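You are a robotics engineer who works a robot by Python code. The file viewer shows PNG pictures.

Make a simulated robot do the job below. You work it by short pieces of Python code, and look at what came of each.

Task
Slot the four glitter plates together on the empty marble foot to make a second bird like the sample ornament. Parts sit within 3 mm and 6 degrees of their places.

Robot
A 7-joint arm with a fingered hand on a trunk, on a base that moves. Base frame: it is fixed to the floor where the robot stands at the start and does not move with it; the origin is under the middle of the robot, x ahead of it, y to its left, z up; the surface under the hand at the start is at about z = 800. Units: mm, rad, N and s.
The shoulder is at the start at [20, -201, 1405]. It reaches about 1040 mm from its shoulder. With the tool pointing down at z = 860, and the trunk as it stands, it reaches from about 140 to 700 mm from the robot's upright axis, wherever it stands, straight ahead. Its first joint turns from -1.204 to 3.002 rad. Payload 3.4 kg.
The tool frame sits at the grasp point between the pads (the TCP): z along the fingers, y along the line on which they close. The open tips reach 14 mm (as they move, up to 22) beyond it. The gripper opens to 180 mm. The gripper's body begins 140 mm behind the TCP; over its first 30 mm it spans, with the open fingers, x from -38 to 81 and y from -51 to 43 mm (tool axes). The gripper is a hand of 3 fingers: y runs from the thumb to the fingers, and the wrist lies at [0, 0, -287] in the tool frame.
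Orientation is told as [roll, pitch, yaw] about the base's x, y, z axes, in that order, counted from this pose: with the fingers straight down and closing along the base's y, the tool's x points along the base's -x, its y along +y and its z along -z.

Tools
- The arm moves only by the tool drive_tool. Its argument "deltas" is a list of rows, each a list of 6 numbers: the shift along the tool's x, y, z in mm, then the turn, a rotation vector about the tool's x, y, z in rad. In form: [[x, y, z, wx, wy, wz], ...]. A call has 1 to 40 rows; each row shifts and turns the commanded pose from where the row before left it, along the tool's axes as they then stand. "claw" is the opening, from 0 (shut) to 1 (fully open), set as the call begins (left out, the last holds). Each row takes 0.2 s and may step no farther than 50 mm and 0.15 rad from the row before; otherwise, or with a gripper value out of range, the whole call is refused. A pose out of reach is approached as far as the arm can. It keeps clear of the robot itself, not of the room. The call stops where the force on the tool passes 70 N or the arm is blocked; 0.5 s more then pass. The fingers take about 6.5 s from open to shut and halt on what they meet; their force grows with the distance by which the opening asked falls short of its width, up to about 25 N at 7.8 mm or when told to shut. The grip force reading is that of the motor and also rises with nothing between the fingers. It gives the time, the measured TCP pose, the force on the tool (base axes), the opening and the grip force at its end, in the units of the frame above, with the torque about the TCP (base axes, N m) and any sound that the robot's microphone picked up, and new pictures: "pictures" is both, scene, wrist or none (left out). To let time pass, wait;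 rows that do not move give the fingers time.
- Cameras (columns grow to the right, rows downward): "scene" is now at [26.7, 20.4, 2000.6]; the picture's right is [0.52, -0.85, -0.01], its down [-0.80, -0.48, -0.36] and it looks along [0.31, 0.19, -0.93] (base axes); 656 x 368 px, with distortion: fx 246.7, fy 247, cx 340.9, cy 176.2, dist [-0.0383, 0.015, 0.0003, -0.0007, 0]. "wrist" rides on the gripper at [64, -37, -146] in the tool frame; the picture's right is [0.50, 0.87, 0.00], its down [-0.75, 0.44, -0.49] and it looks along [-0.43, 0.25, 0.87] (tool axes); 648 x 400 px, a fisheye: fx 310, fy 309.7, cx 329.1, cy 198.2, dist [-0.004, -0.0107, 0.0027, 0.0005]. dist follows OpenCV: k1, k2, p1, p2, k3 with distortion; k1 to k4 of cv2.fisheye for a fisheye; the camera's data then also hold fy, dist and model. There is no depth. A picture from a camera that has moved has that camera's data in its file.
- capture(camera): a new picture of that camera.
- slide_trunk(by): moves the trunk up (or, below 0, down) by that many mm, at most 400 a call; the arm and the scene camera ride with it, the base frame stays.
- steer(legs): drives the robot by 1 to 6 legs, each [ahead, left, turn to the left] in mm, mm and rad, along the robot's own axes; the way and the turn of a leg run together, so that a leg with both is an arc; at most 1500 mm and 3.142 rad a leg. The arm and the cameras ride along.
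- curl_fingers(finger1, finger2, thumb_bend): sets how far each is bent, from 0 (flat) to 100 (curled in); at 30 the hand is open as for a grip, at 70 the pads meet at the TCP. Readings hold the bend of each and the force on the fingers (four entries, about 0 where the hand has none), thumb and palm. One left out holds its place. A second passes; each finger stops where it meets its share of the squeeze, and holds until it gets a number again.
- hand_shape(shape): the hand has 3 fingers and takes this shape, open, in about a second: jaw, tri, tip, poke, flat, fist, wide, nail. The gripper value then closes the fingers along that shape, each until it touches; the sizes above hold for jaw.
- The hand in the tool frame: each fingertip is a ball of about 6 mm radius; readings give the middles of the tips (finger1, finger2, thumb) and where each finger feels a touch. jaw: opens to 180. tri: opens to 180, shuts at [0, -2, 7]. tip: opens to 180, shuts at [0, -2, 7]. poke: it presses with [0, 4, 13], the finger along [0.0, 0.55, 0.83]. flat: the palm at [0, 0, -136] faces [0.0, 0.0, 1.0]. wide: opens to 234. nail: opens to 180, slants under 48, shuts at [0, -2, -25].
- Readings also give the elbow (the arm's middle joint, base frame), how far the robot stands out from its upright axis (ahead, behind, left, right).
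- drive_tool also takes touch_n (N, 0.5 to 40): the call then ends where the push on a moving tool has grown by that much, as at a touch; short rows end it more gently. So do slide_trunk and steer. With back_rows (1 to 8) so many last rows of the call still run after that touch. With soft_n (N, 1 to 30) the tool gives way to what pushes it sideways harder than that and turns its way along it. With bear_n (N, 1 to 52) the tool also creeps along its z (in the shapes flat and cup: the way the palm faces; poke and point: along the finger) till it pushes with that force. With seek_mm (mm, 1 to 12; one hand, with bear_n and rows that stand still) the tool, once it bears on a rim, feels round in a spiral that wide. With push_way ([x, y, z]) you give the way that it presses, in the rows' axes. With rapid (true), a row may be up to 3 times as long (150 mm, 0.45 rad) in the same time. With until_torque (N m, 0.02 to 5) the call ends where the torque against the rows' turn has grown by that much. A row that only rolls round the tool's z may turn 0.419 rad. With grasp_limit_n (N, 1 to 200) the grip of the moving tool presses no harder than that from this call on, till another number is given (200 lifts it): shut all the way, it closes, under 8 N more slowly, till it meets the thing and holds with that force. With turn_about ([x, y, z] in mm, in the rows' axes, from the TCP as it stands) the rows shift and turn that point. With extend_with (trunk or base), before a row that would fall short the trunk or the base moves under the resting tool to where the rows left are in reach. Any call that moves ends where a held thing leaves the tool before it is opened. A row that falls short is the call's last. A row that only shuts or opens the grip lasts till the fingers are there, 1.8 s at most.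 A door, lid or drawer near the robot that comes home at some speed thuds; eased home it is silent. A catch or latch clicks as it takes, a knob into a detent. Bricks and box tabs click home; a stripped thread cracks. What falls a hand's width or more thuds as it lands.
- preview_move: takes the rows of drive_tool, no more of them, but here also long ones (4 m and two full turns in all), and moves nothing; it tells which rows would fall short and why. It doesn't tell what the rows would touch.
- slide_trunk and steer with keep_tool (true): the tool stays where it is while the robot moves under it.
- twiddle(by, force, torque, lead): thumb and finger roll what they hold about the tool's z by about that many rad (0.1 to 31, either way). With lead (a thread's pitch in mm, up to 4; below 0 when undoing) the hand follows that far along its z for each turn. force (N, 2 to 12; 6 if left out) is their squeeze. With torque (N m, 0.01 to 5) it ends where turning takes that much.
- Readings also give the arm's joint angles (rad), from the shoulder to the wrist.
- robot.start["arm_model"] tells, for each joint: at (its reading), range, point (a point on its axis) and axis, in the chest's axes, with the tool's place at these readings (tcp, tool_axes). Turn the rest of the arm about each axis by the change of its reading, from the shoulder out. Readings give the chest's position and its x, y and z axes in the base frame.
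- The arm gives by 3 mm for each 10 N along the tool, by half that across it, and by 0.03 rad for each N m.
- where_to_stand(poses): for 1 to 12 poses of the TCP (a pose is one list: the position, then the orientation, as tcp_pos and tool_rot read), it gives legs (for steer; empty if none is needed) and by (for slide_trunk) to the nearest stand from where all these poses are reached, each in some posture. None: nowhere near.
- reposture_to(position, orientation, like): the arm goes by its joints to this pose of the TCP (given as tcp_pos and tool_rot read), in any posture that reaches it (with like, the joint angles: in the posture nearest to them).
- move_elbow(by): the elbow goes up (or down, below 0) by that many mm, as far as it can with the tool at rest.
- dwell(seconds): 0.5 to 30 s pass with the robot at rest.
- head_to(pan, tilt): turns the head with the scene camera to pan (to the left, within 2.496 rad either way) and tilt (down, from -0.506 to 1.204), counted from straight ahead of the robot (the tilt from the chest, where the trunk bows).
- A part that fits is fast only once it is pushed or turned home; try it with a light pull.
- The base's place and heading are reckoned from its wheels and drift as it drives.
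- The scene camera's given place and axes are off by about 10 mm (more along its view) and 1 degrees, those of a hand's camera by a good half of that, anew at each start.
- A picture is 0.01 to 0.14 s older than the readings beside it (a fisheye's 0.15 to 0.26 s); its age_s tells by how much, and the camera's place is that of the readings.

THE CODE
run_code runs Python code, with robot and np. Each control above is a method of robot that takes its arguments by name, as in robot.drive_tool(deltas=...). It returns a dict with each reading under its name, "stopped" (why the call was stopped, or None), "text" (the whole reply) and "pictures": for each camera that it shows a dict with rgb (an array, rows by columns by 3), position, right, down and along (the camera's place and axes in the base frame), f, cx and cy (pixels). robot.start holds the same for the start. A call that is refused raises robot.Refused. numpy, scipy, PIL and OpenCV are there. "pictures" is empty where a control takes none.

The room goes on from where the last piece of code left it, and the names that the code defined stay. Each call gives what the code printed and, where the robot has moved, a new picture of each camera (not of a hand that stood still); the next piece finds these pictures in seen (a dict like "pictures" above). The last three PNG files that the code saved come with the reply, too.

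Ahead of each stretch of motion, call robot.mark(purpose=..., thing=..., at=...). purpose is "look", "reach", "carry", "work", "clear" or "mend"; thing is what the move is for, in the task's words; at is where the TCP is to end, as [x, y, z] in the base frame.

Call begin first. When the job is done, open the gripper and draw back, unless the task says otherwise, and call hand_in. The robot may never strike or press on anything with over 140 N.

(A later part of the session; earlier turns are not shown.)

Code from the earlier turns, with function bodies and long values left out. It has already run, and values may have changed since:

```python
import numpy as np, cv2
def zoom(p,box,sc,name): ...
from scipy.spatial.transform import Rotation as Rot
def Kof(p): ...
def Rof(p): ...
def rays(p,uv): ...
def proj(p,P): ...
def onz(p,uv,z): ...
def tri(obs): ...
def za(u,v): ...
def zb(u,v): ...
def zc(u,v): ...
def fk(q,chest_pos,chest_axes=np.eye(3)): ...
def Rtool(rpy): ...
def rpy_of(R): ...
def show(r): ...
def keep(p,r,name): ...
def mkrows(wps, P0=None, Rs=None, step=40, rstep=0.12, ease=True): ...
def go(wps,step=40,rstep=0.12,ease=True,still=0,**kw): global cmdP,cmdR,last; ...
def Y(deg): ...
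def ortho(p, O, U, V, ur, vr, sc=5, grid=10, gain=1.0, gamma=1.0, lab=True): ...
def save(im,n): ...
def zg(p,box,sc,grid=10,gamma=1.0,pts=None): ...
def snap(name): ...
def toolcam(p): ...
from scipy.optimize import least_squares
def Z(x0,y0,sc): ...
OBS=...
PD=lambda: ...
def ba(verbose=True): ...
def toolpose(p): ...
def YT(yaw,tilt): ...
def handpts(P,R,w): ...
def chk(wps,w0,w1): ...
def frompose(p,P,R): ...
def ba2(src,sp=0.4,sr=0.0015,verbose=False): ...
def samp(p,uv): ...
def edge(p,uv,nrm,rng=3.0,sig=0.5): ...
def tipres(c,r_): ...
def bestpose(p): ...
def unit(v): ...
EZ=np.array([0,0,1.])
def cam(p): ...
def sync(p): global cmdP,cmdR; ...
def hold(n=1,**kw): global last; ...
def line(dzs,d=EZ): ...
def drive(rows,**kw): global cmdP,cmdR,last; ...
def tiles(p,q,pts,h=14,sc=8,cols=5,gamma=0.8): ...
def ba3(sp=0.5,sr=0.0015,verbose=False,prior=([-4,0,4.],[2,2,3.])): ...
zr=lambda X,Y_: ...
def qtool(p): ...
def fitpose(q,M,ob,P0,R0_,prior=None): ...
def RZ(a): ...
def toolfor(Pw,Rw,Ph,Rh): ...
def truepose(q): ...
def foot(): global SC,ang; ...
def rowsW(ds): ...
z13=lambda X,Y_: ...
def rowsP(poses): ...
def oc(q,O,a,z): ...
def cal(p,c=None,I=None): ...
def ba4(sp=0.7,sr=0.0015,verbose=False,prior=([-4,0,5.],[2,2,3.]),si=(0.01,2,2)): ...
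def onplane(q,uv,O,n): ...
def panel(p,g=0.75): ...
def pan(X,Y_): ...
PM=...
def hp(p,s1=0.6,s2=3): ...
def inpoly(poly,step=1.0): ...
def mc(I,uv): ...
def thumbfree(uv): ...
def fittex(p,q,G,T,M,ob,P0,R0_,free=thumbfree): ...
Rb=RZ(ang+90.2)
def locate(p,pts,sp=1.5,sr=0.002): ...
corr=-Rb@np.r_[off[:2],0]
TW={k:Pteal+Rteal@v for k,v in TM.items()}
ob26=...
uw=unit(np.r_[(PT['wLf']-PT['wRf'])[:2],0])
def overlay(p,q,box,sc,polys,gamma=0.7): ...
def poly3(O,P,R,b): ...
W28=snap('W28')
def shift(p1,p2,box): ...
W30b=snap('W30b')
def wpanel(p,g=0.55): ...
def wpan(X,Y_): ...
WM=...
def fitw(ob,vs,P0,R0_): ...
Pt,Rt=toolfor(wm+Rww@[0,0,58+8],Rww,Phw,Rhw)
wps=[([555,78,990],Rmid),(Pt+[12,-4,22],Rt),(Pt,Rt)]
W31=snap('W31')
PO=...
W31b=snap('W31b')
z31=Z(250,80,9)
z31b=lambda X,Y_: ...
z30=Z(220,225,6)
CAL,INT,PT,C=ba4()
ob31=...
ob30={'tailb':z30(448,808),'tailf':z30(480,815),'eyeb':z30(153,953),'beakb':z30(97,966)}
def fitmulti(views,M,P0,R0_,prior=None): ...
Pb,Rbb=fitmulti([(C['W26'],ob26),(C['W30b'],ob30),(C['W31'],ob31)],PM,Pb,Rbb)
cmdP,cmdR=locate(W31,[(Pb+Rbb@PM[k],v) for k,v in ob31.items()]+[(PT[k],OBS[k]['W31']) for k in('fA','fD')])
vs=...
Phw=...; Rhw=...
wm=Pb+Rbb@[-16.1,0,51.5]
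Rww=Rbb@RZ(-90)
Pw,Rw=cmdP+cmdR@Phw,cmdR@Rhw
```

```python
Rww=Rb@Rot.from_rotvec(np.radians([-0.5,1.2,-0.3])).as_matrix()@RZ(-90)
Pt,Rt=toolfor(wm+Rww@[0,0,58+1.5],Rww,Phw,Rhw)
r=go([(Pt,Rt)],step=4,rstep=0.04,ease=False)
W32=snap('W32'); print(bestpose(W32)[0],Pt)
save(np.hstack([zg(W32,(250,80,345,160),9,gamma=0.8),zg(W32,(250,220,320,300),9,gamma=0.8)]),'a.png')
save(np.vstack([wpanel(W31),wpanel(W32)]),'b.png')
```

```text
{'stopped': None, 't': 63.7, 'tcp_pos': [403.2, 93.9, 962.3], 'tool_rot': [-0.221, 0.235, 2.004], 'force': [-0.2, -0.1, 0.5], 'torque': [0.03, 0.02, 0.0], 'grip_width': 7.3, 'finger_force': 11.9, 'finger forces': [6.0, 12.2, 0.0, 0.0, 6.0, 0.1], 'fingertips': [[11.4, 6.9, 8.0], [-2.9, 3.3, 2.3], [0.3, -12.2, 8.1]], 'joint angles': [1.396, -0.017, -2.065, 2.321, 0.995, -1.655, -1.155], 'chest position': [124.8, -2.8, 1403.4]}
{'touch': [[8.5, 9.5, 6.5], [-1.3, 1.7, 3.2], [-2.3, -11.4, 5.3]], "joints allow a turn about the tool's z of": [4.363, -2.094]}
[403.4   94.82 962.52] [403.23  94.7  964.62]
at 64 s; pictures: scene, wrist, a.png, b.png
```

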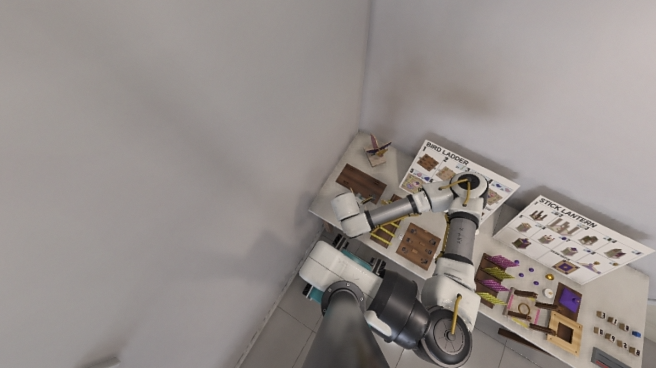

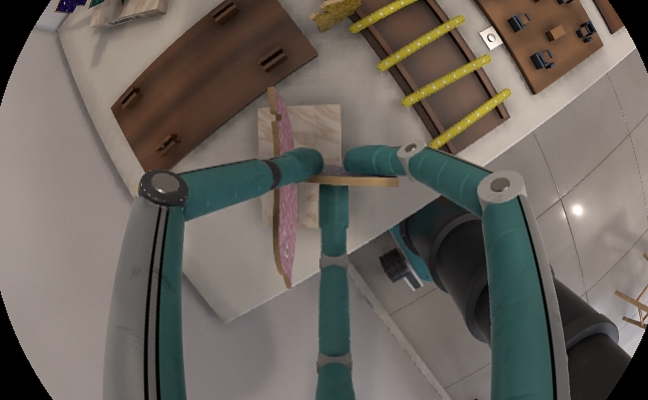

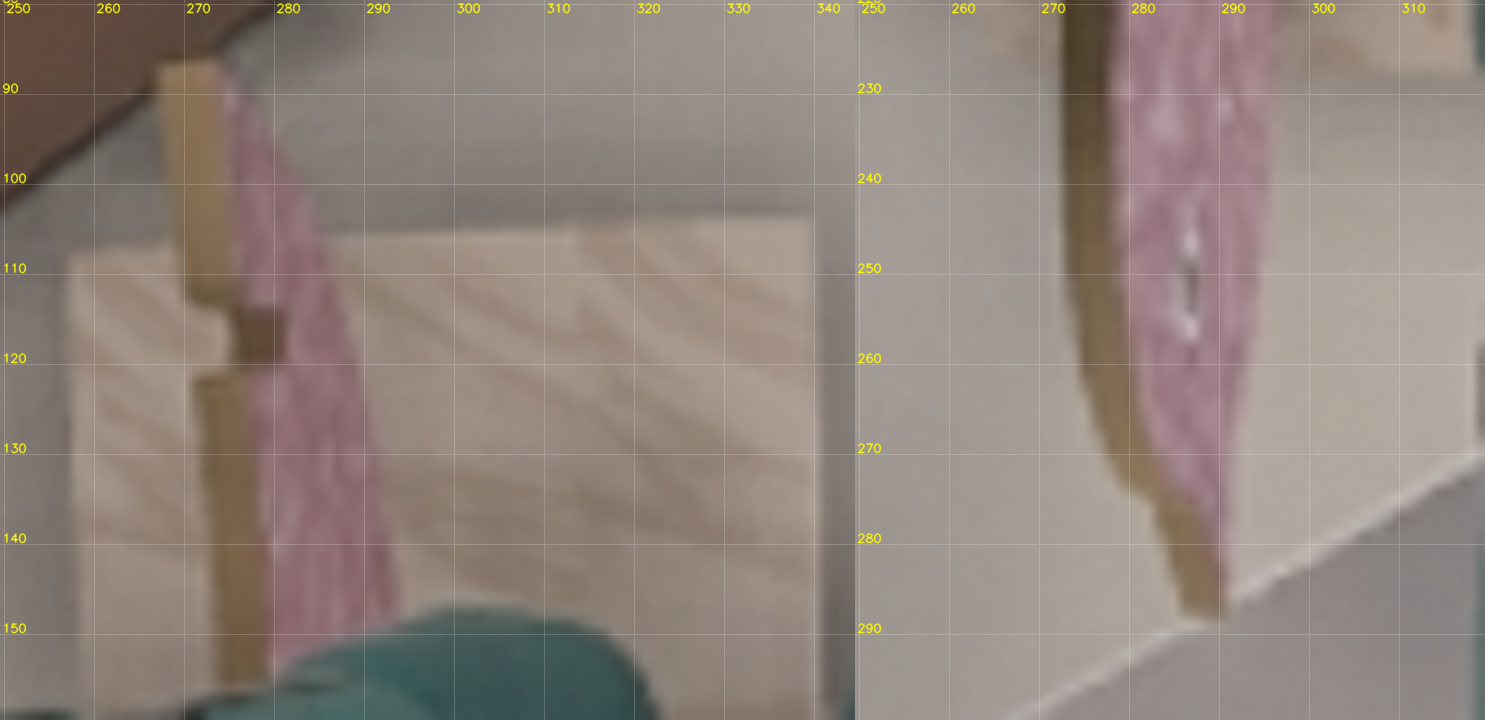

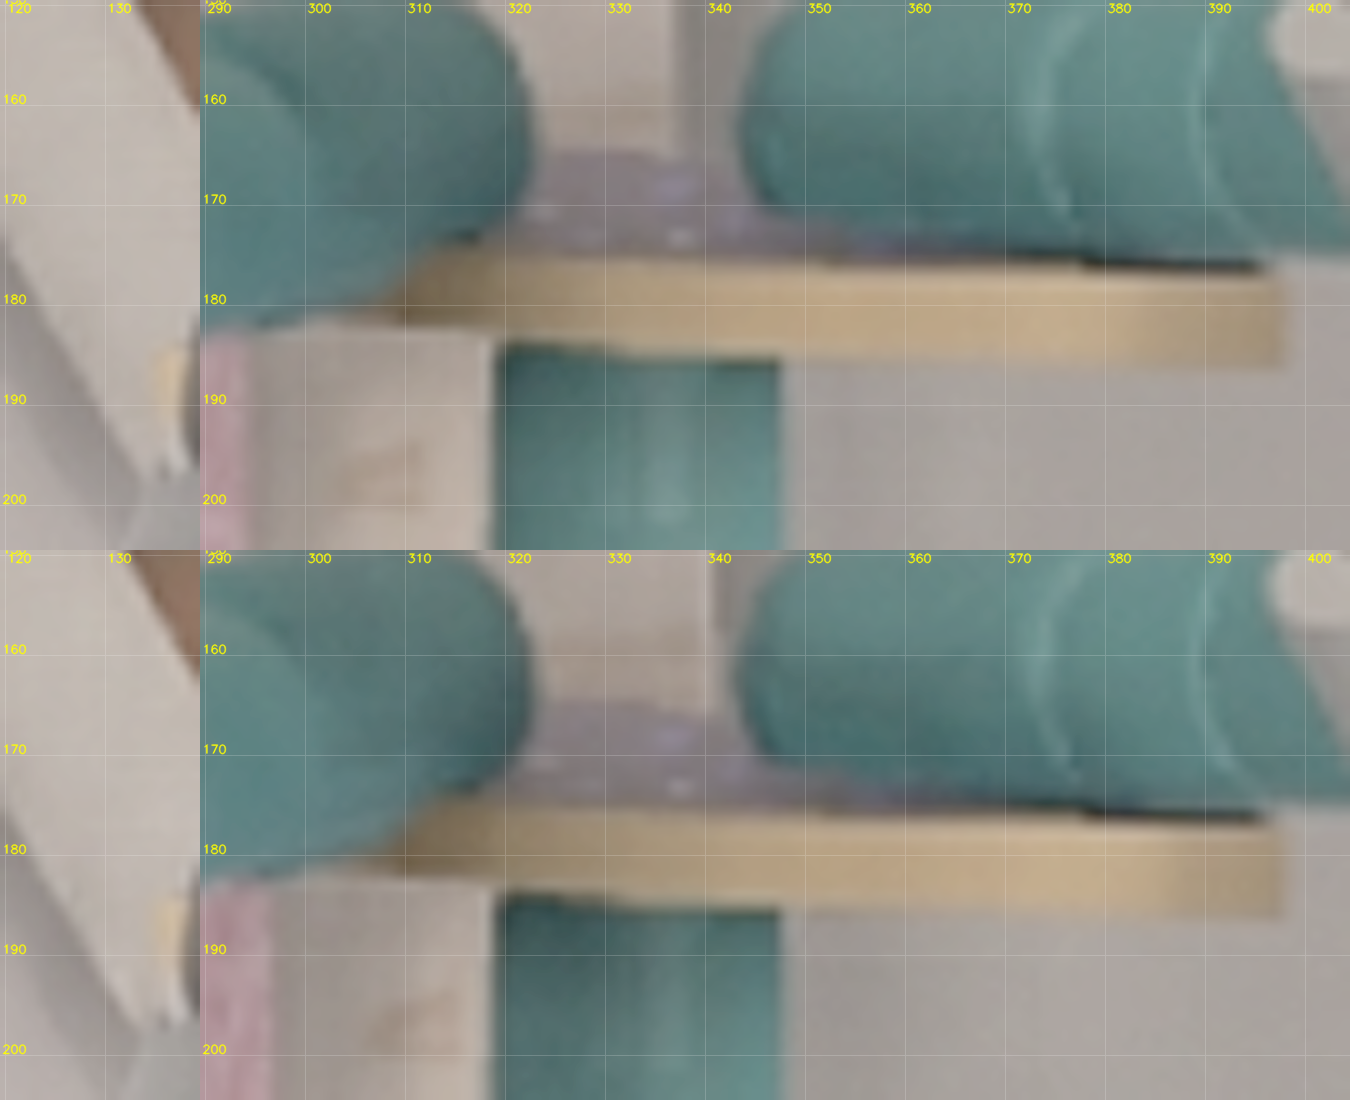

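```python
z32b=lambda X,Y_:Z(250,220,9)(X-855,Y_)
ob32={'tailb':z31(156,63),'tailf':z31(214,60),'tsAf':z31(285,306),'tsBf':z31(288,366),'tsA':z31(228,308),'tsB':z31(231,368),'beakb':z32b(1184,620),'beakf':z32b(1228,619),'eyef':z32b(1190,285)}
cmdP,cmdR=locate(W32,[(Pb+Rbb@PM[k],v) for k,v in ob32.items()]+[(PT['fA'],z31(67,252)),(PT['fD'],z31(815,214))])
Pw,Rw=cmdP+cmdR@Phw,cmdR@Rhw
off=Rww.T@(Pw+Rw@[0,0,-58]-wm)
print('rel rot',np.degrees(Rot.from_matrix(Rww.T@Rw).as_rotvec()),'mouth off',off)
assert np.abs(off[:2]).max()<1.5
corr=-Rww@np.r_[off[:2],0];dn=-Rww[:,2]
robot.mark(purpose='work',thing='purple glitter plate',at=[float(x) for x in cmdP+corr+dn*38])
r=drive(rowsW([corr+dn]+[dn*3]*10+[dn*2]*6),touch_n=3)
W33=snap('W33'); print(bestpose(W33)[0])
save(zg(W33,(120,50,420,320),4.5,gamma=0.8),'a.png')
save(np.vstack([wpanel(W32),wpanel(W33)]),'b.png')
```

```text
shift [-1.68  0.81  1.68] [-0.1   0.08 -0.01] res [-0.2  0.  -0.2 -0.1 -0.1  0.1 -0.3 -0.2  0.4  0.2  0.2 -0.1  0.2 -0.3  0.3  0.  -0.6  0.4  0.3 -0.3  0.2  0.4]
rel rot [-0.32 -0.21  0.18] mouth off [0.13 1.67 1.26]
Traceback (most recent call last):
  File "code66", line 8, in <module>
    assert np.abs(off[:2]).max()<1.5
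           ^^^^^^^^^^^^^^^^^^^^^^^^^
AssertionError
at 64 s; pictures: none, as the robot has not moved
```

```python
corr=-Rww@np.r_[off[:2],0];dn=-Rww[:,2]
robot.mark(purpose='work',thing='purple glitter plate',at=[float(x) for x in cmdP+corr+dn*38])
r=drive(rowsW([corr+dn]+[dn*3]*10+[dn*2]*6),touch_n=3)
W33=snap('W33'); print(bestpose(W33)[0])
save(zg(W33,(120,50,420,320),4.5,gamma=0.8),'a.png')
save(np.vstack([wpanel(W32),wpanel(W33)]),'b.png')
```

```text
{'stopped': "stopped in row 17: the force on the tool changed by as much as was asked; the commanded pose now lies on the row's line, as far along as the tool got", 't': 67.7, 'tcp_pos': [404.5, 93.5, 923.6], 'tool_rot': [-0.223, 0.233, 2.004], 'force': [0.3, -0.3, -0.7], 'torque': [0.0, -0.02, 0.03], 'grip_width': 10.5, 'finger_force': 6.6, 'finger forces': [3.2, 6.7, 0.1, 0.0, 3.5, 0.0], 'fingertips': [[15.8, 4.0, 8.1], [-0.2, 1.0, 1.7], [0.4, -16.9, 6.7]], 'joint angles': [1.347, -0.023, -2.149, 2.257, 0.909, -1.604, -1.164], 'chest position': [124.7, -2.9, 1403.4]}
{'touch': [[12.9, 6.8, 4.5], [2.7, -2.4, 2.9], [-3.7, -14.6, 3.7]], "joints allow a turn about the tool's z of": [4.538, -2.094], 'stopped in row 17': "the force on the tool changed by as much as was asked; the commanded pose now lies on the row's line, as far along as the tool got"}
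[404.39  94.21 923.45]
at 68 s; pictures: scene, wrist, a.png, b.png
```

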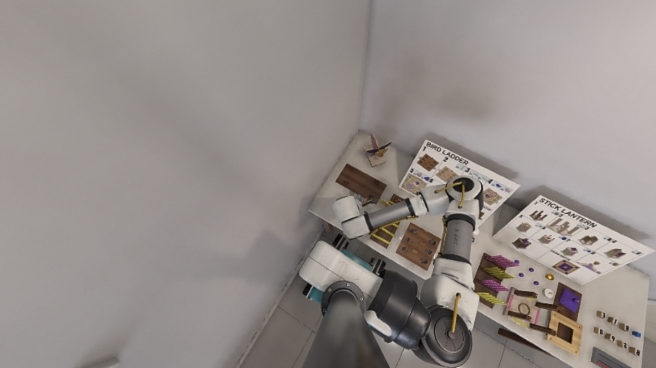

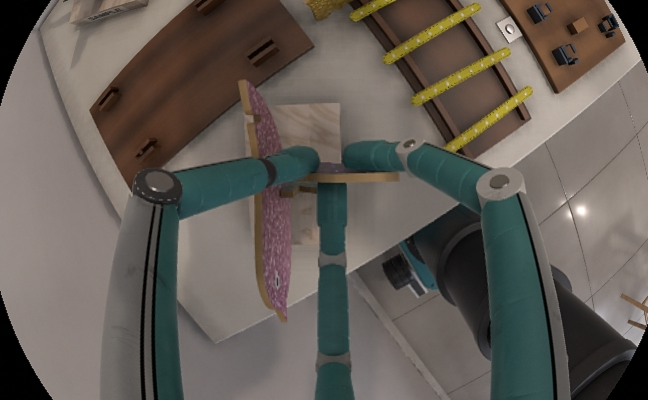

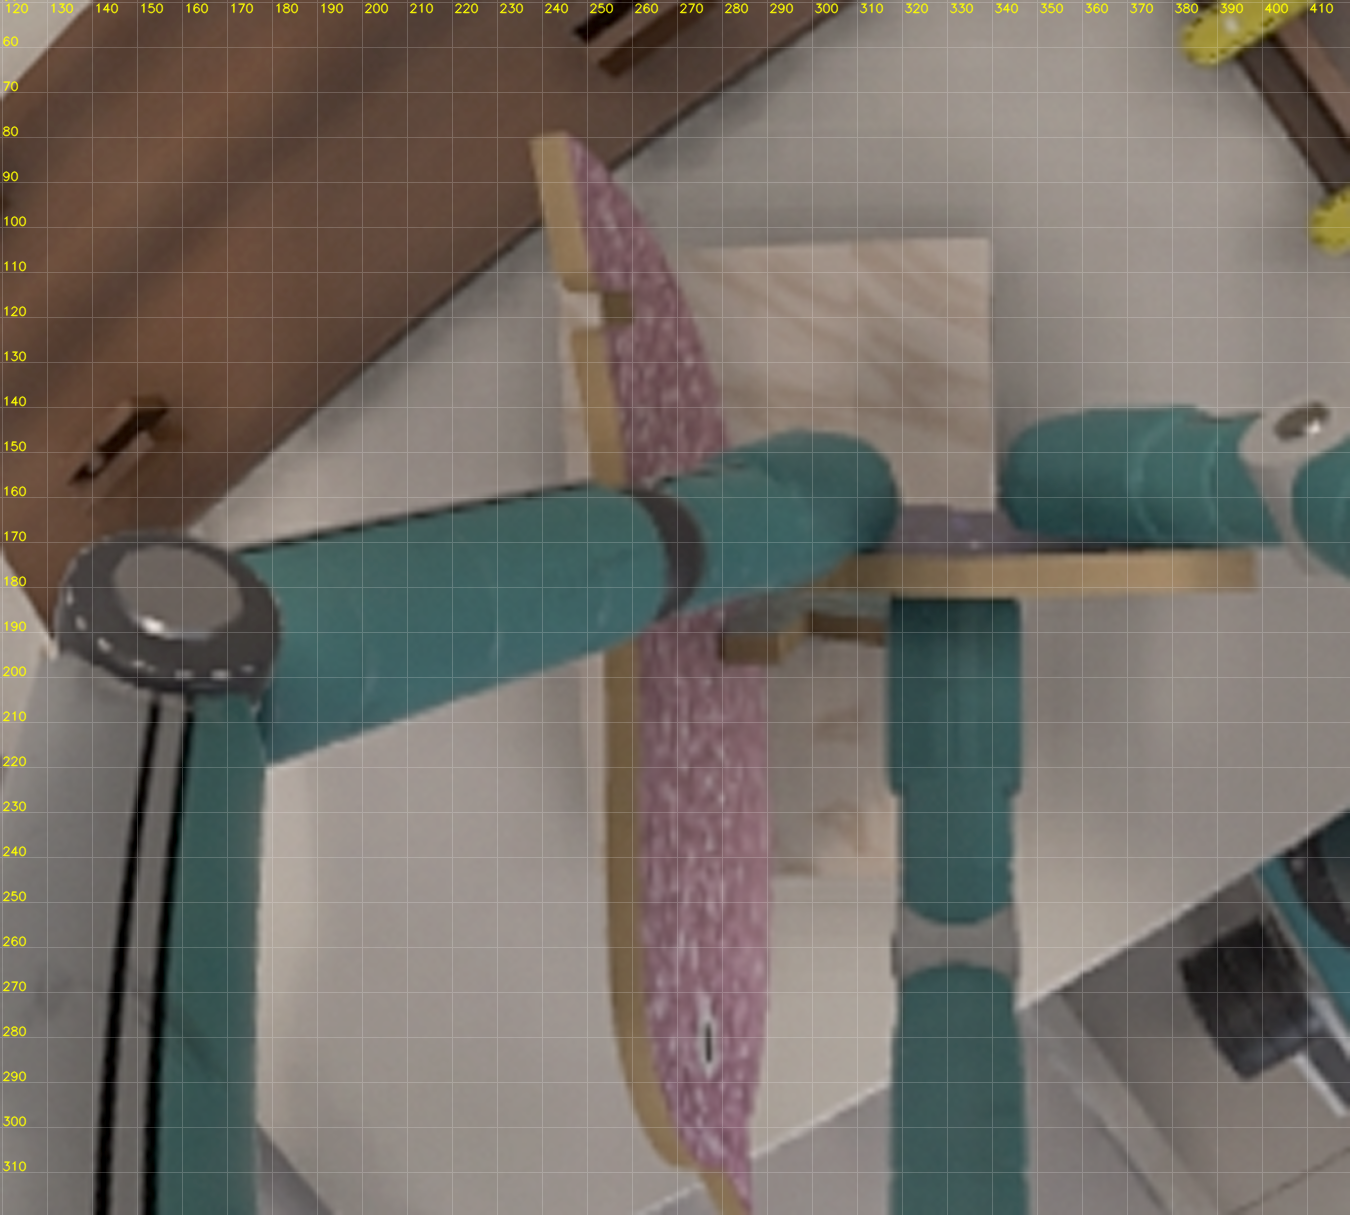

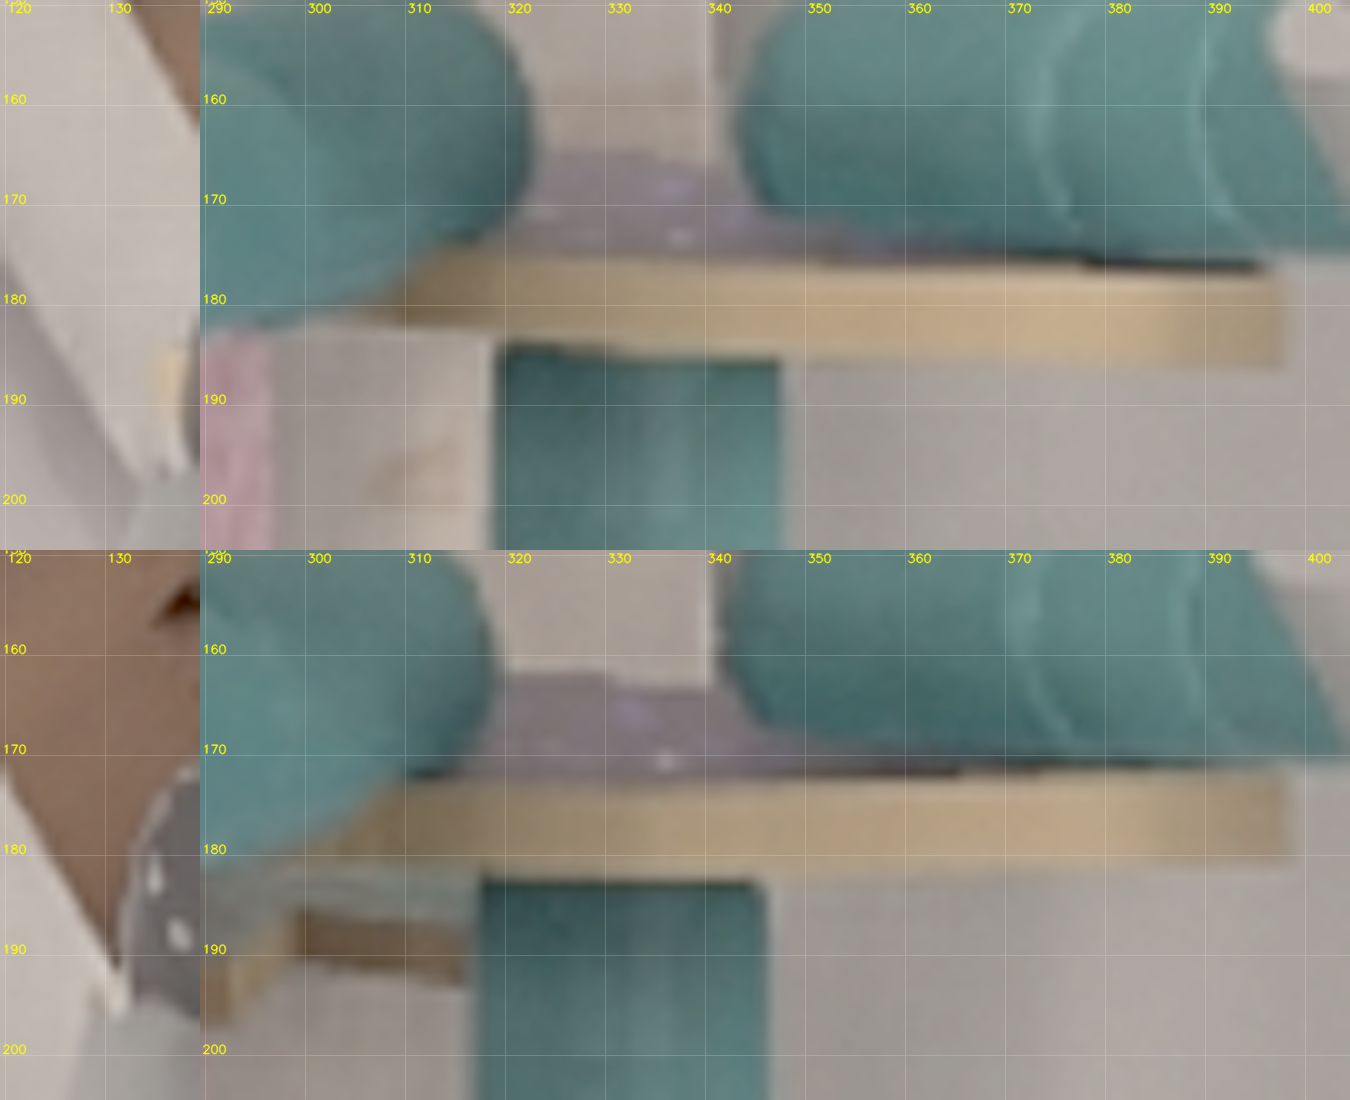

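```python
sync(W33)
a_,b_=Rww[:,0],Rww[:,1]
P=cmdP.copy();R=cmdR.copy();dv=Rot.from_matrix(R.T@Y(110)).as_rotvec()
poses=[(P-a_*da-b_*db+EZ*z,R@Rot.from_rotvec(dv*f).as_matrix()) for da,db,z,f in[(0,0,0,0),(0.5,1.5,0,0),(1.5,3.5,1,0),(3,4.5,8,0.03),(4,4.5,24,0.15),(5,4.5,46,0.4),(6,5,66,0.75),(6,6,76,1)]]
robot.mark(purpose='clear',thing='purple glitter plate',at=[float(x) for x in poses[-1][0]])
r=drive(rowsP(poses),claw=0.17)
W34=snap('W34'); print(sync(W34))
save(zg(W34,(130,0,480,260),4,gamma=0.8),'a.png')
ims=[ortho(q,[x,100,0],uw,EZ,(-45,45),(800,890),6,gamma=.7) for q,x in((C['W3'],522),(C['W17'],522),(C['W2'],522),(cam(W28),526+3))]
save(np.vstack([np.hstack(ims[:2]),np.hstack(ims[2:])]),'b.png')
```

```text
{'stopped': None, 't': 70.7, 'tcp_pos': [406.8, 86.0, 999.0], 'tool_rot': [0.003, -0.002, 1.923], 'force': [-0.4, -0.2, 0.1], 'torque': [0.02, -0.02, 0.01], 'grip_width': 29.5, 'finger_force': 0.2, 'finger forces': [0.0, 0.0, 0.1, 0.0, 0.1, 0.0], 'fingertips': [[19.5, 11.2, 6.9], [-18.3, 10.7, 6.6], [0.0, -20.5, 7.9]], 'joint angles': [1.429, 0.227, -1.854, 2.344, 1.251, -1.45, -1.335], 'chest position': [125.3, -2.4, 1403.1]}
{"joints allow a turn about the tool's z of": [4.538, -1.745]}
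(array([406.23,  86.03, 999.11]), array([  0.21,  -0.08, 110.18]))
at 71 s; pictures: scene, wrist, a.png, b.png
```

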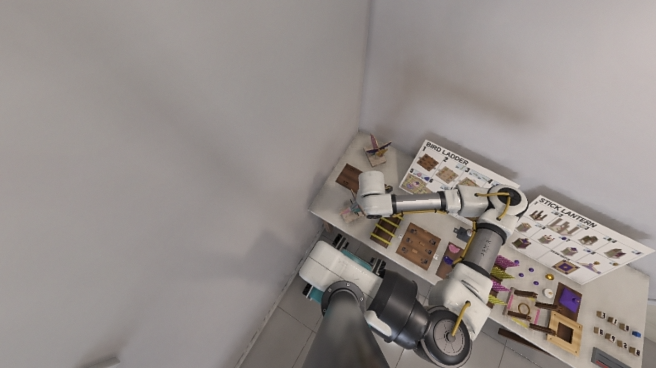

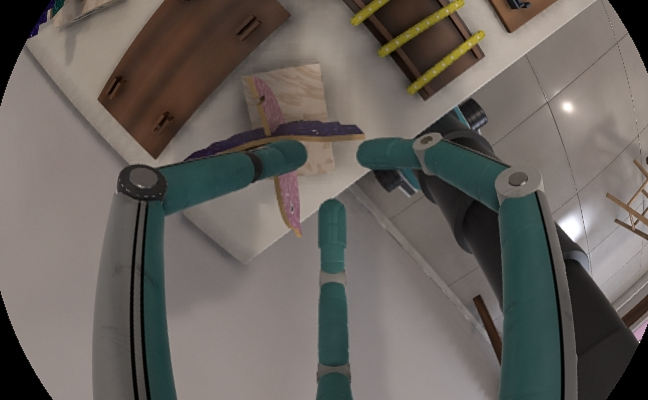

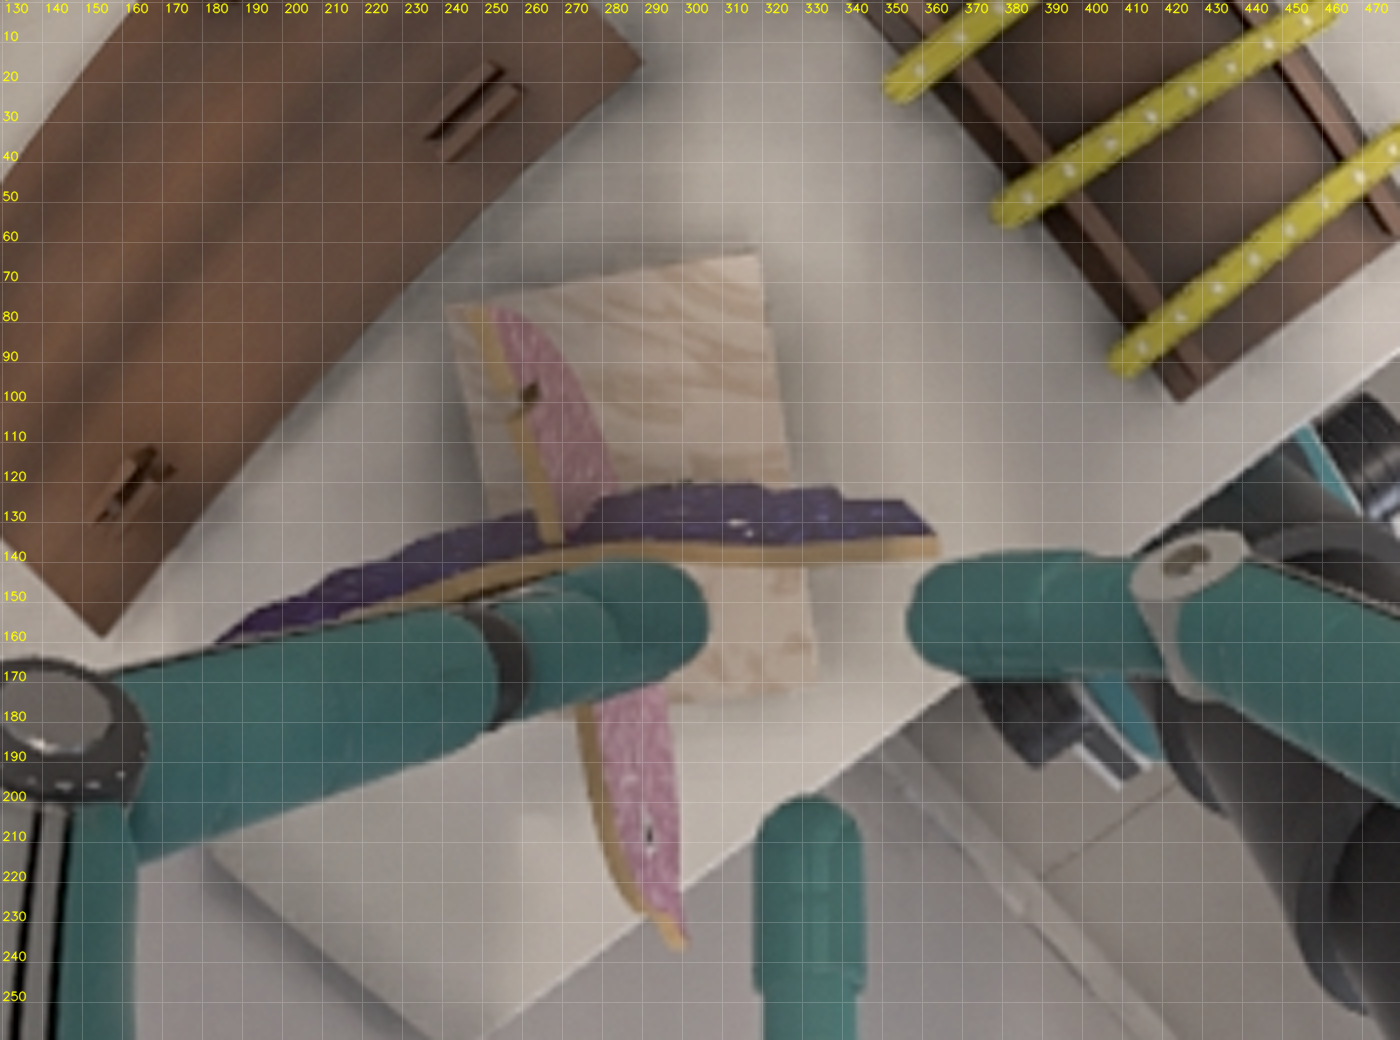

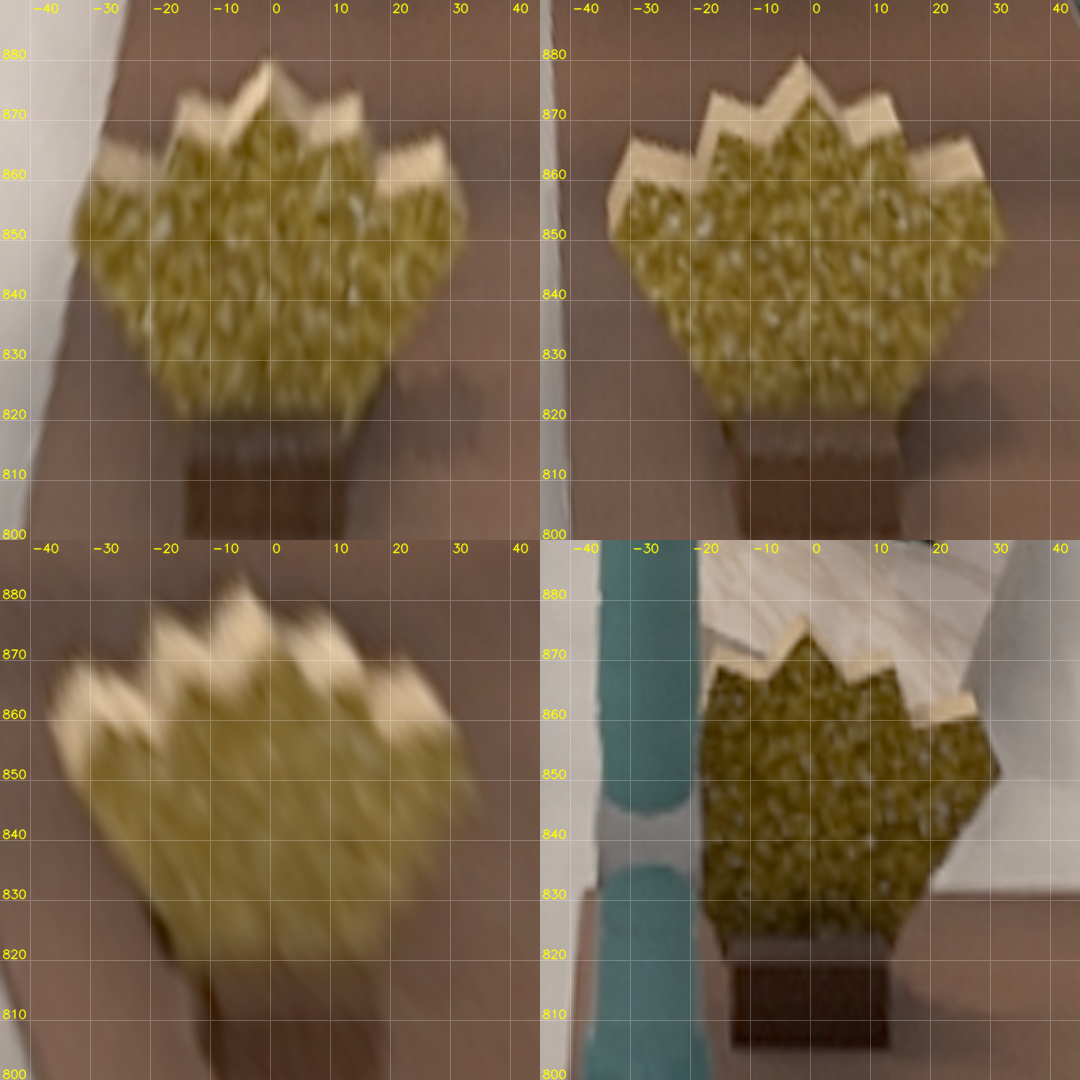

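```python
YO=[(0,66),(7,58),(15,60.5),(18,50),(28.5,52.5),(33,42.5),(14.5,13.5),(12,0),(4.2,0),(2.2,4),(2.2,13)];YO=YO+[(-a,h) for a,h in YO[:0:-1]]
YM={}
for nm,(a,h) in zip(('top','n1','t1','n2','t2','w','k','bo','bi','c','s'),YO):
    for sn,sg in(('L',1),('R',-1)):
        for fn,b in(('b',-2),('f',2)): YM[nm+sn+fn]=(sg*a,b,h)
zz=Z(340,115,4);zy=Z(295,0,12)
# plate rolled over: local L (+a) now lies toward -Y
oy30={'wLb':zz(369,450),'t2Lb':zz(366,425),'boLb':zz(190,518),'boLf':zz(190,533),'boRb':zz(107,487),'boRf':zz(106,501),'wRb':zz(104,368)}
oy31={'wRf':zy(283,458),'boRf':zy(190,308),'boRb':zy(157,275),'biLf':zy(310,195),'biLb':zy(281,155),'boLf':zy(372,143),'boLb':zy(343,104)}
Ry0=RZ(90)@Rot.from_euler('y',-200,degrees=True).as_matrix()
Py,Ry=fitmulti([(C['W30b'],oy30),(C['W31'],oy31)],YM,np.array([528,40,865.]),Ry0);print(Py,Ry)
print(poly3(YO,Py,Ry,0))
save(np.hstack([overlay(W30b,C['W30b'],(350,190,440,260),8,[poly3(YO,Py,Ry,-2)]),overlay(W31,C['W31'],(295,0,385,70),8,[poly3(YO,Py,Ry,2)])]),'a.png')
print('sticks',tri([(C['W30b'],zz(222,602)),(C['W31'],Z(170,30,5)(1063,192))]),tri([(C['W30b'],zz(204,714)),(C['W31'],Z(170,30,5)(1180,367))]))
print(onz(C['W30b'],[zz(219,290),zz(265,292),zz(395,456)],825),onz(C['W31'],[zy(625,450),zy(733,383)],825))
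```

```text
cost 98.3 [-0.3  0.1 -0.5 -0.5  1.9  1.   1.5  1.2 -3.3 -0.8 -3.2 -0.4  0.9 -0.4  2.2  0.2 -1.1  1.8 -0.8  1.5  0.1 -0.2 -0.   0.   0.6 -1.5  0.4 -1.4]
[521.49  36.89 860.07] [[ 0.03 -1.    0.02]
 [-0.81 -0.03 -0.59]
 [ 0.59  0.   -0.81]]
[[522.56  -1.79 806.61]
 [522.63  -2.77 817.19]
 [522.9  -10.71 819.86]
 [522.82  -6.98 830.12]
 [523.16 -16.95 834.25]
 [523.13 -14.73 844.99]
 [522.13  17.24 857.64]
 [521.84  27.18 867.11]
 [521.62  33.49 862.53]
 [521.62  32.77 858.12]
 [521.77  27.49 850.83]
 [521.64  31.05 848.25]
 [521.5   36.33 855.54]
 [521.37  40.29 857.61]
 [521.15  46.61 853.03]
 [521.29  40.72 840.63]
 [521.23  38.7  806.29]
 [521.52  29.19 800.83]
 [521.78  22.16 809.01]
 [522.04  13.58 802.27]
 [522.23   8.57 808.98]]
sticks (array([455.54,   4.27, 815.37]), [array([-0.5, -0. ]), array([ 0.4, -0.3])]) (array([412.84,   3.78, 816.54]), [array([-0.6, -0. ]), array([ 0.5, -0.4])])
[[553.74  18.64 825.  ]
 [553.37   8.3  825.  ]
 [509.3  -30.74 825.  ]] [[499.78  18.68 825.  ]
 [500.17   7.78 825.  ]]
at 71 s; pictures: a.png
```

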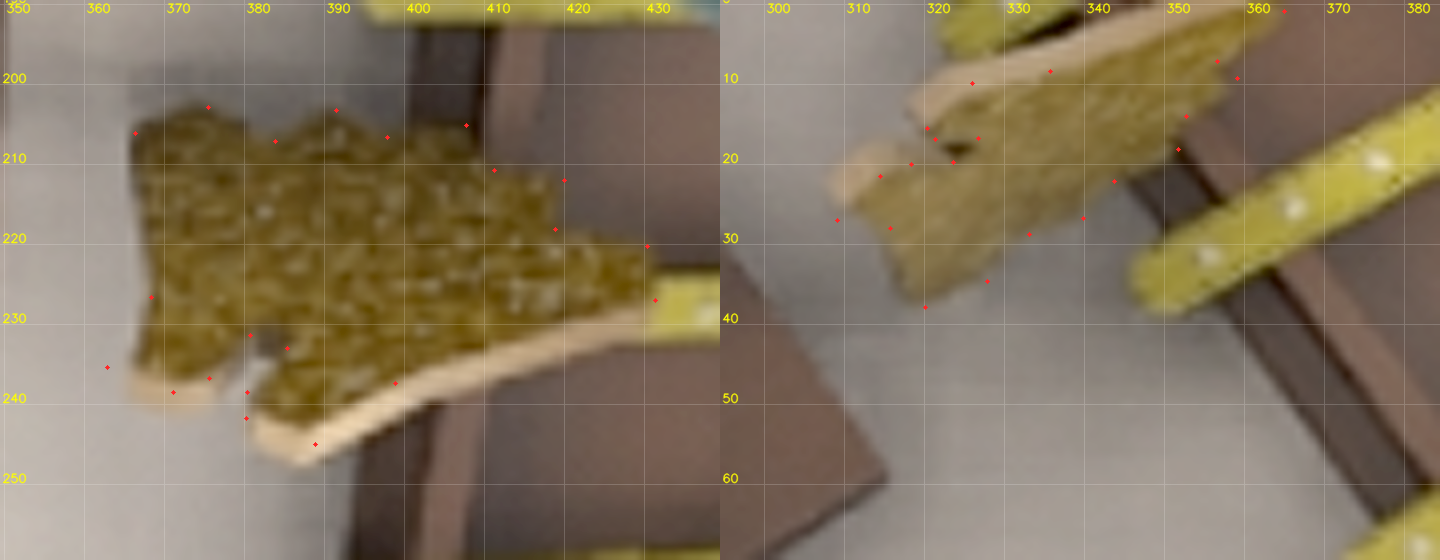

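```python
YO=[(0,66),(7,58),(15,60.5),(18,50),(28.5,52.5),(33,42.5),(14.5,13.5),(9.5,0),(4.2,0),(2.2,4),(2.2,13)];YO=YO+[(-a,h) for a,h in YO[:0:-1]]
YM={}
for nm,(a,h) in zip(('top','n1','t1','n2','t2','w','k','bo','bi','c','s'),YO):
    for sn,sg in(('L',1),('R',-1)):
        for fn,b in(('b',-2),('f',2)): YM[nm+sn+fn]=(sg*a,b,h)
Py,Ry=fitmulti([(C['W30b'],oy30),(C['W31'],oy31)],YM,Py,Ry);print(Py,Ry)
sync(W34)
R1=YT(91.5,48);G1=Py+Ry@[4,0,31];P1=G1-R1@[0,0.3,7];print(G1,P1,R1)
pre=P1-R1[:,2]*35+[-3,0,18]
wps=[([470,15,975],YT(100,22)),(pre,R1)]
plan=wps+[(P1,R1),(P1+[0,0,40],R1),([562,88,870],YT(91,-35)),([562,88,842],YT(91,-35)),([562,70,846],YT(91,48)),([540,80,1000],YT(75,10)),([455,107,955],YT(58,-13))]
print(robot.preview_move(deltas=mkrows(plan,step=80,rstep=0.2,ease=False))['text'])
```

```text
cost 28.5 [-0.7  0.2 -1.1 -0.4 -0.1  0.  -0.6  0.2 -0.1  0.  -0.2  0.4  0.2 -0.8  1.2  0.1  0.6 -0.5  1.  -0.9  0.5 -0.5  0.5 -0.4 -0.7  0.1 -0.8  0.1]
[521.65  36.43 860.19] [[ 0.01 -1.    0.01]
 [-0.82 -0.01 -0.57]
 [ 0.57 -0.   -0.82]]
[521.97  15.55 836.94] [522.41  10.36 841.62] [[ 0.02 -1.   -0.02]
 [-0.67 -0.03  0.74]
 [-0.74  0.   -0.67]]
every row is in reach
fingertips at the last pose, as now bent (base frame): [[436.0, 95.0, 953.0], [455.0, 125.0, 944.0], [473.0, 93.0, 947.0]]
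at 71 s; pictures: scene, wrist
```

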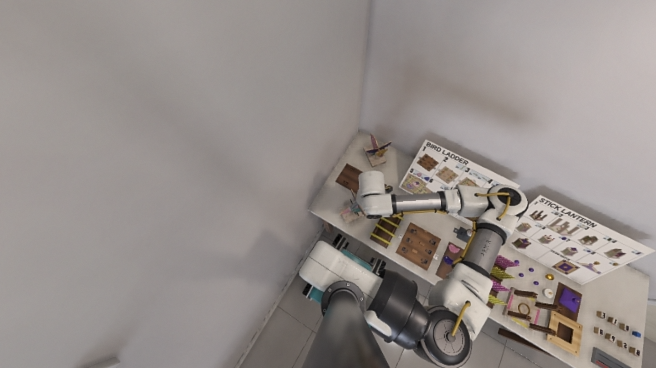

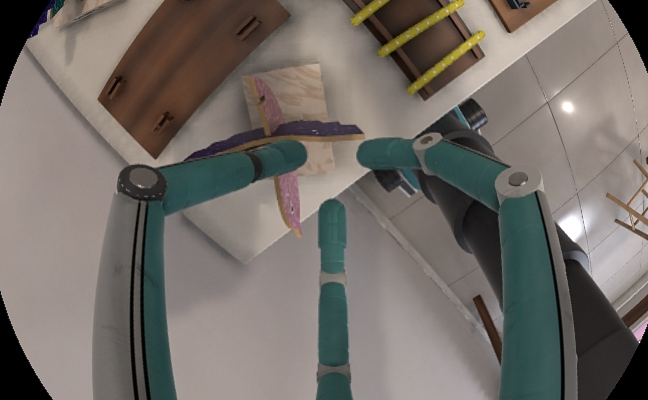

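```python
robot.mark(purpose='mend',thing='yellow glitter plate',at=[float(x) for x in P1])
r=go(wps,step=25,rstep=0.11,claw=0.2,grasp_limit_n=8)
W35=snap('W35'); print(sync(W35),r['elbow'])
save(overlay(W35,cam(W35),(260,50,400,200),8,[poly3(YO,Py,Ry,-2)]),'a.png')
```

```text
{'stopped': None, 't': 73.3, 'tcp_pos': [522.1, -16.4, 884.0], 'tool_rot': [-0.007, -0.838, 1.601], 'force': [-0.5, -0.5, 0.1], 'torque': [0.0, -0.02, 0.02], 'grip_width': 34.6, 'finger_force': 0.1, 'finger forces': [0.1, 0.0, 0.1, 0.1, 0.0, 0.1], 'fingertips': [[21.2, 12.3, 7.3], [-20.9, 12.0, 6.4], [0.6, -23.3, 8.6]], 'joint angles': [1.063, 0.935, -1.829, 2.044, 1.541, -0.408, -2.339], 'chest position': [124.8, -6.5, 1402.4]}
{"joints allow a turn about the tool's z of": [6.283, -0.524]}
(array([521.42, -16.32, 884.2 ]), array([ -0.4 , -48.02,  91.64])) [361.4, -490.7, 1269.4]
at 73 s; pictures: scene, wrist, a.png
```

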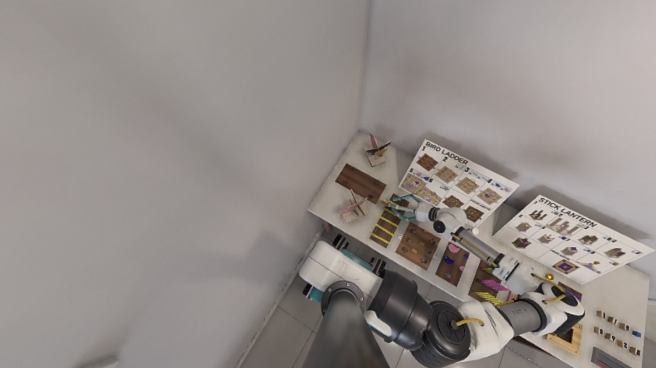

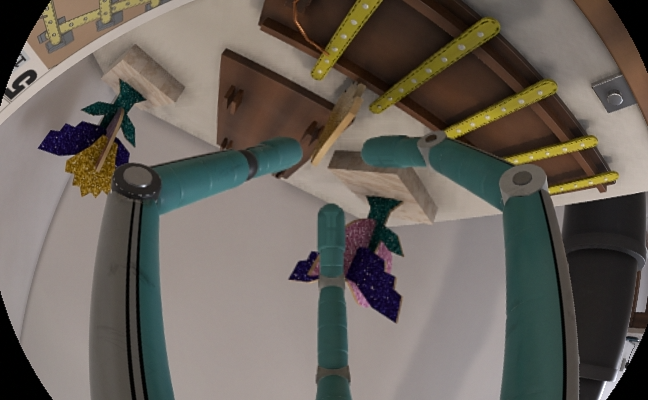

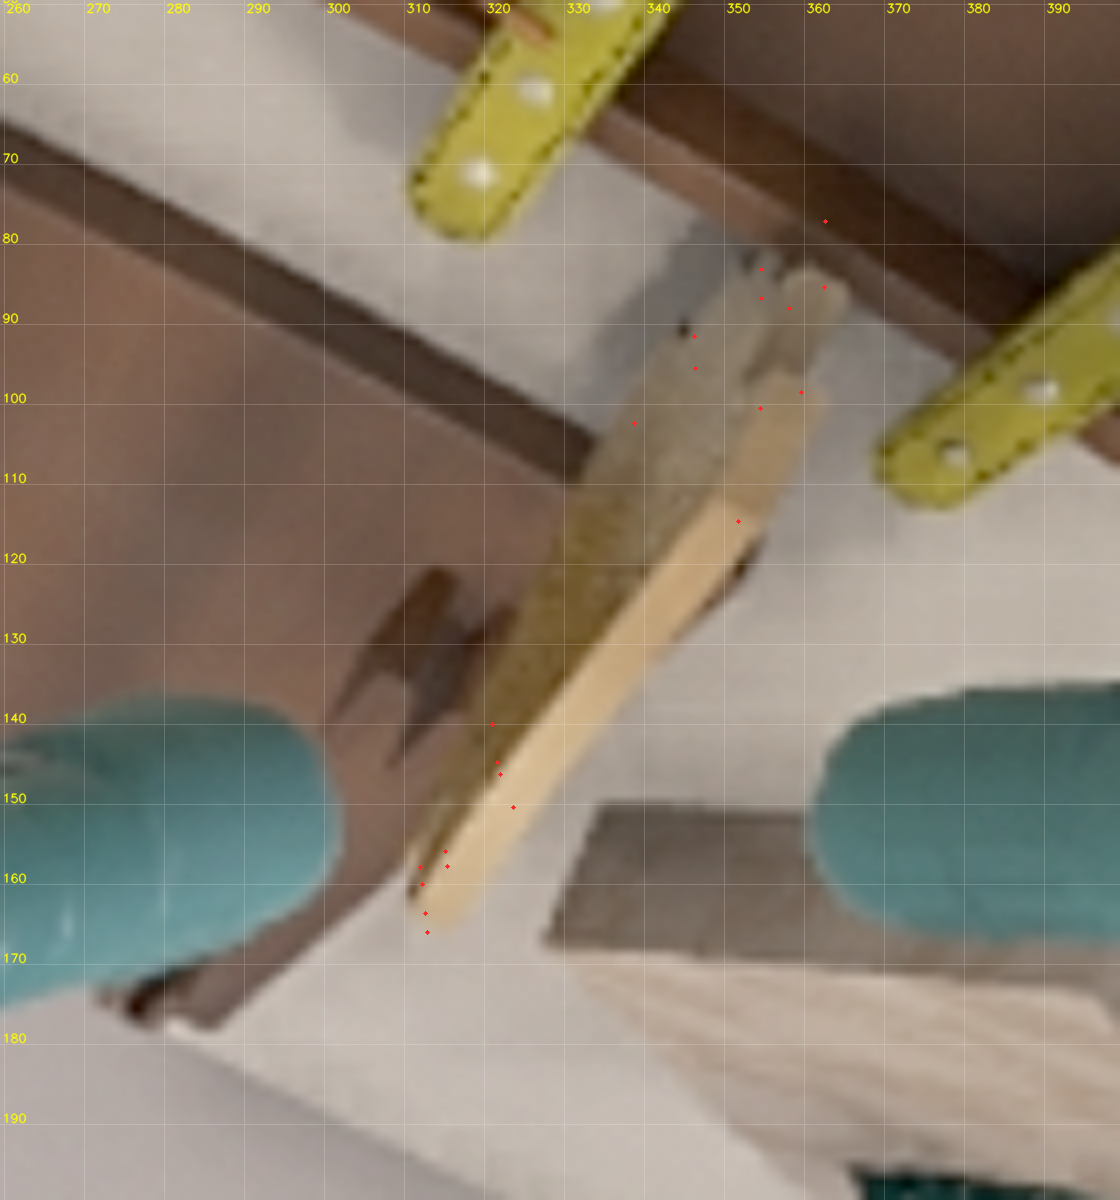

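```python
z35=Z(260,50,8)
oy35={'wLb':z35(720,494),'wLf':z35(765,524),'t2Lb':z35(783,372),'t2Lf':z35(828,398),'t1Lb':z35(812,266),'t1Lf':z35(851,292),'boLb':z35(410,908),'boLf':z35(450,932)}
Py0,Ry0=Py.copy(),Ry.copy()
Py,Ry=fitpose(cam(W35),YM,oy35,Py,Ry,prior=lambda P,R:np.r_[(P-Py0)/2,Rot.from_matrix(R@Ry0.T).as_rotvec()/0.015]);print(Py,Py-Py0,Ry)
yy=np.degrees(np.arctan2(Ry[1,1],Ry[0,1]))%360-90;print(yy)
R1=YT(yy,48);G1=Py+Ry@[4,0,31];P1=G1-R1@[0,0.3,7];print(P1)
r=go([(P1-R1[:,2]*10+[-2.5,0,5],R1),(P1+[-0.5,0,0],R1)],step=10,rstep=0.04)
W36=snap('W36'); print(bestpose(W36)[0])
save(overlay(W36,cam(W36),(270,100,400,230),8,[poly3(YO,Py,Ry,-2)]),'a.png')
```

```text
cost 5.2 sd [0.2  0.54 0.31] [0.35 0.36 0.32] {'wLb': (-0.2, 0.2), 'wLf': (0.2, 0.1), 't2Lb': (-0.1, -0.4), 't2Lf': (0.3, -0.1), 't1Lb': (-0.5, 0.0), 't1Lf': (0.2, 0.2), 'boLb': (-0.2, 0.1), 'boLf': (0.2, -0.1)}
[523.68  36.94 858.93] [ 2.03  0.51 -1.26] [[ 0.01 -1.    0.  ]
 [-0.82 -0.01 -0.57]
 [ 0.57  0.01 -0.82]]
90.73315452885404
[524.17  10.85 840.36]
{'stopped': None, 't': 75.3, 'tcp_pos': [522.7, 8.7, 840.2], 'tool_rot': [0.009, -0.833, 1.573], 'force': [-0.1, -1.5, 3.2], 'torque': [-0.11, 0.05, 0.02], 'grip_width': 34.2, 'finger_force': 0.0, 'finger forces': [3.8, 0.0, 0.0, 0.1, 0.0, 0.0], 'fingertips': [[18.2, 12.7, 6.0], [-20.9, 12.0, 6.4], [0.6, -23.3, 8.6]], 'joint angles': [1.007, 0.827, -1.859, 1.934, 1.477, -0.344, -2.29], 'chest position': [124.4, -6.7, 1402.5]}
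{'touch': [[27.3, 14.1, 5.6], None, None], "joints allow a turn about the tool's z of": [5.411, -0.698]}
[523.15   9.6  840.08]
at 75 s; pictures: scene, wrist, a.png
```

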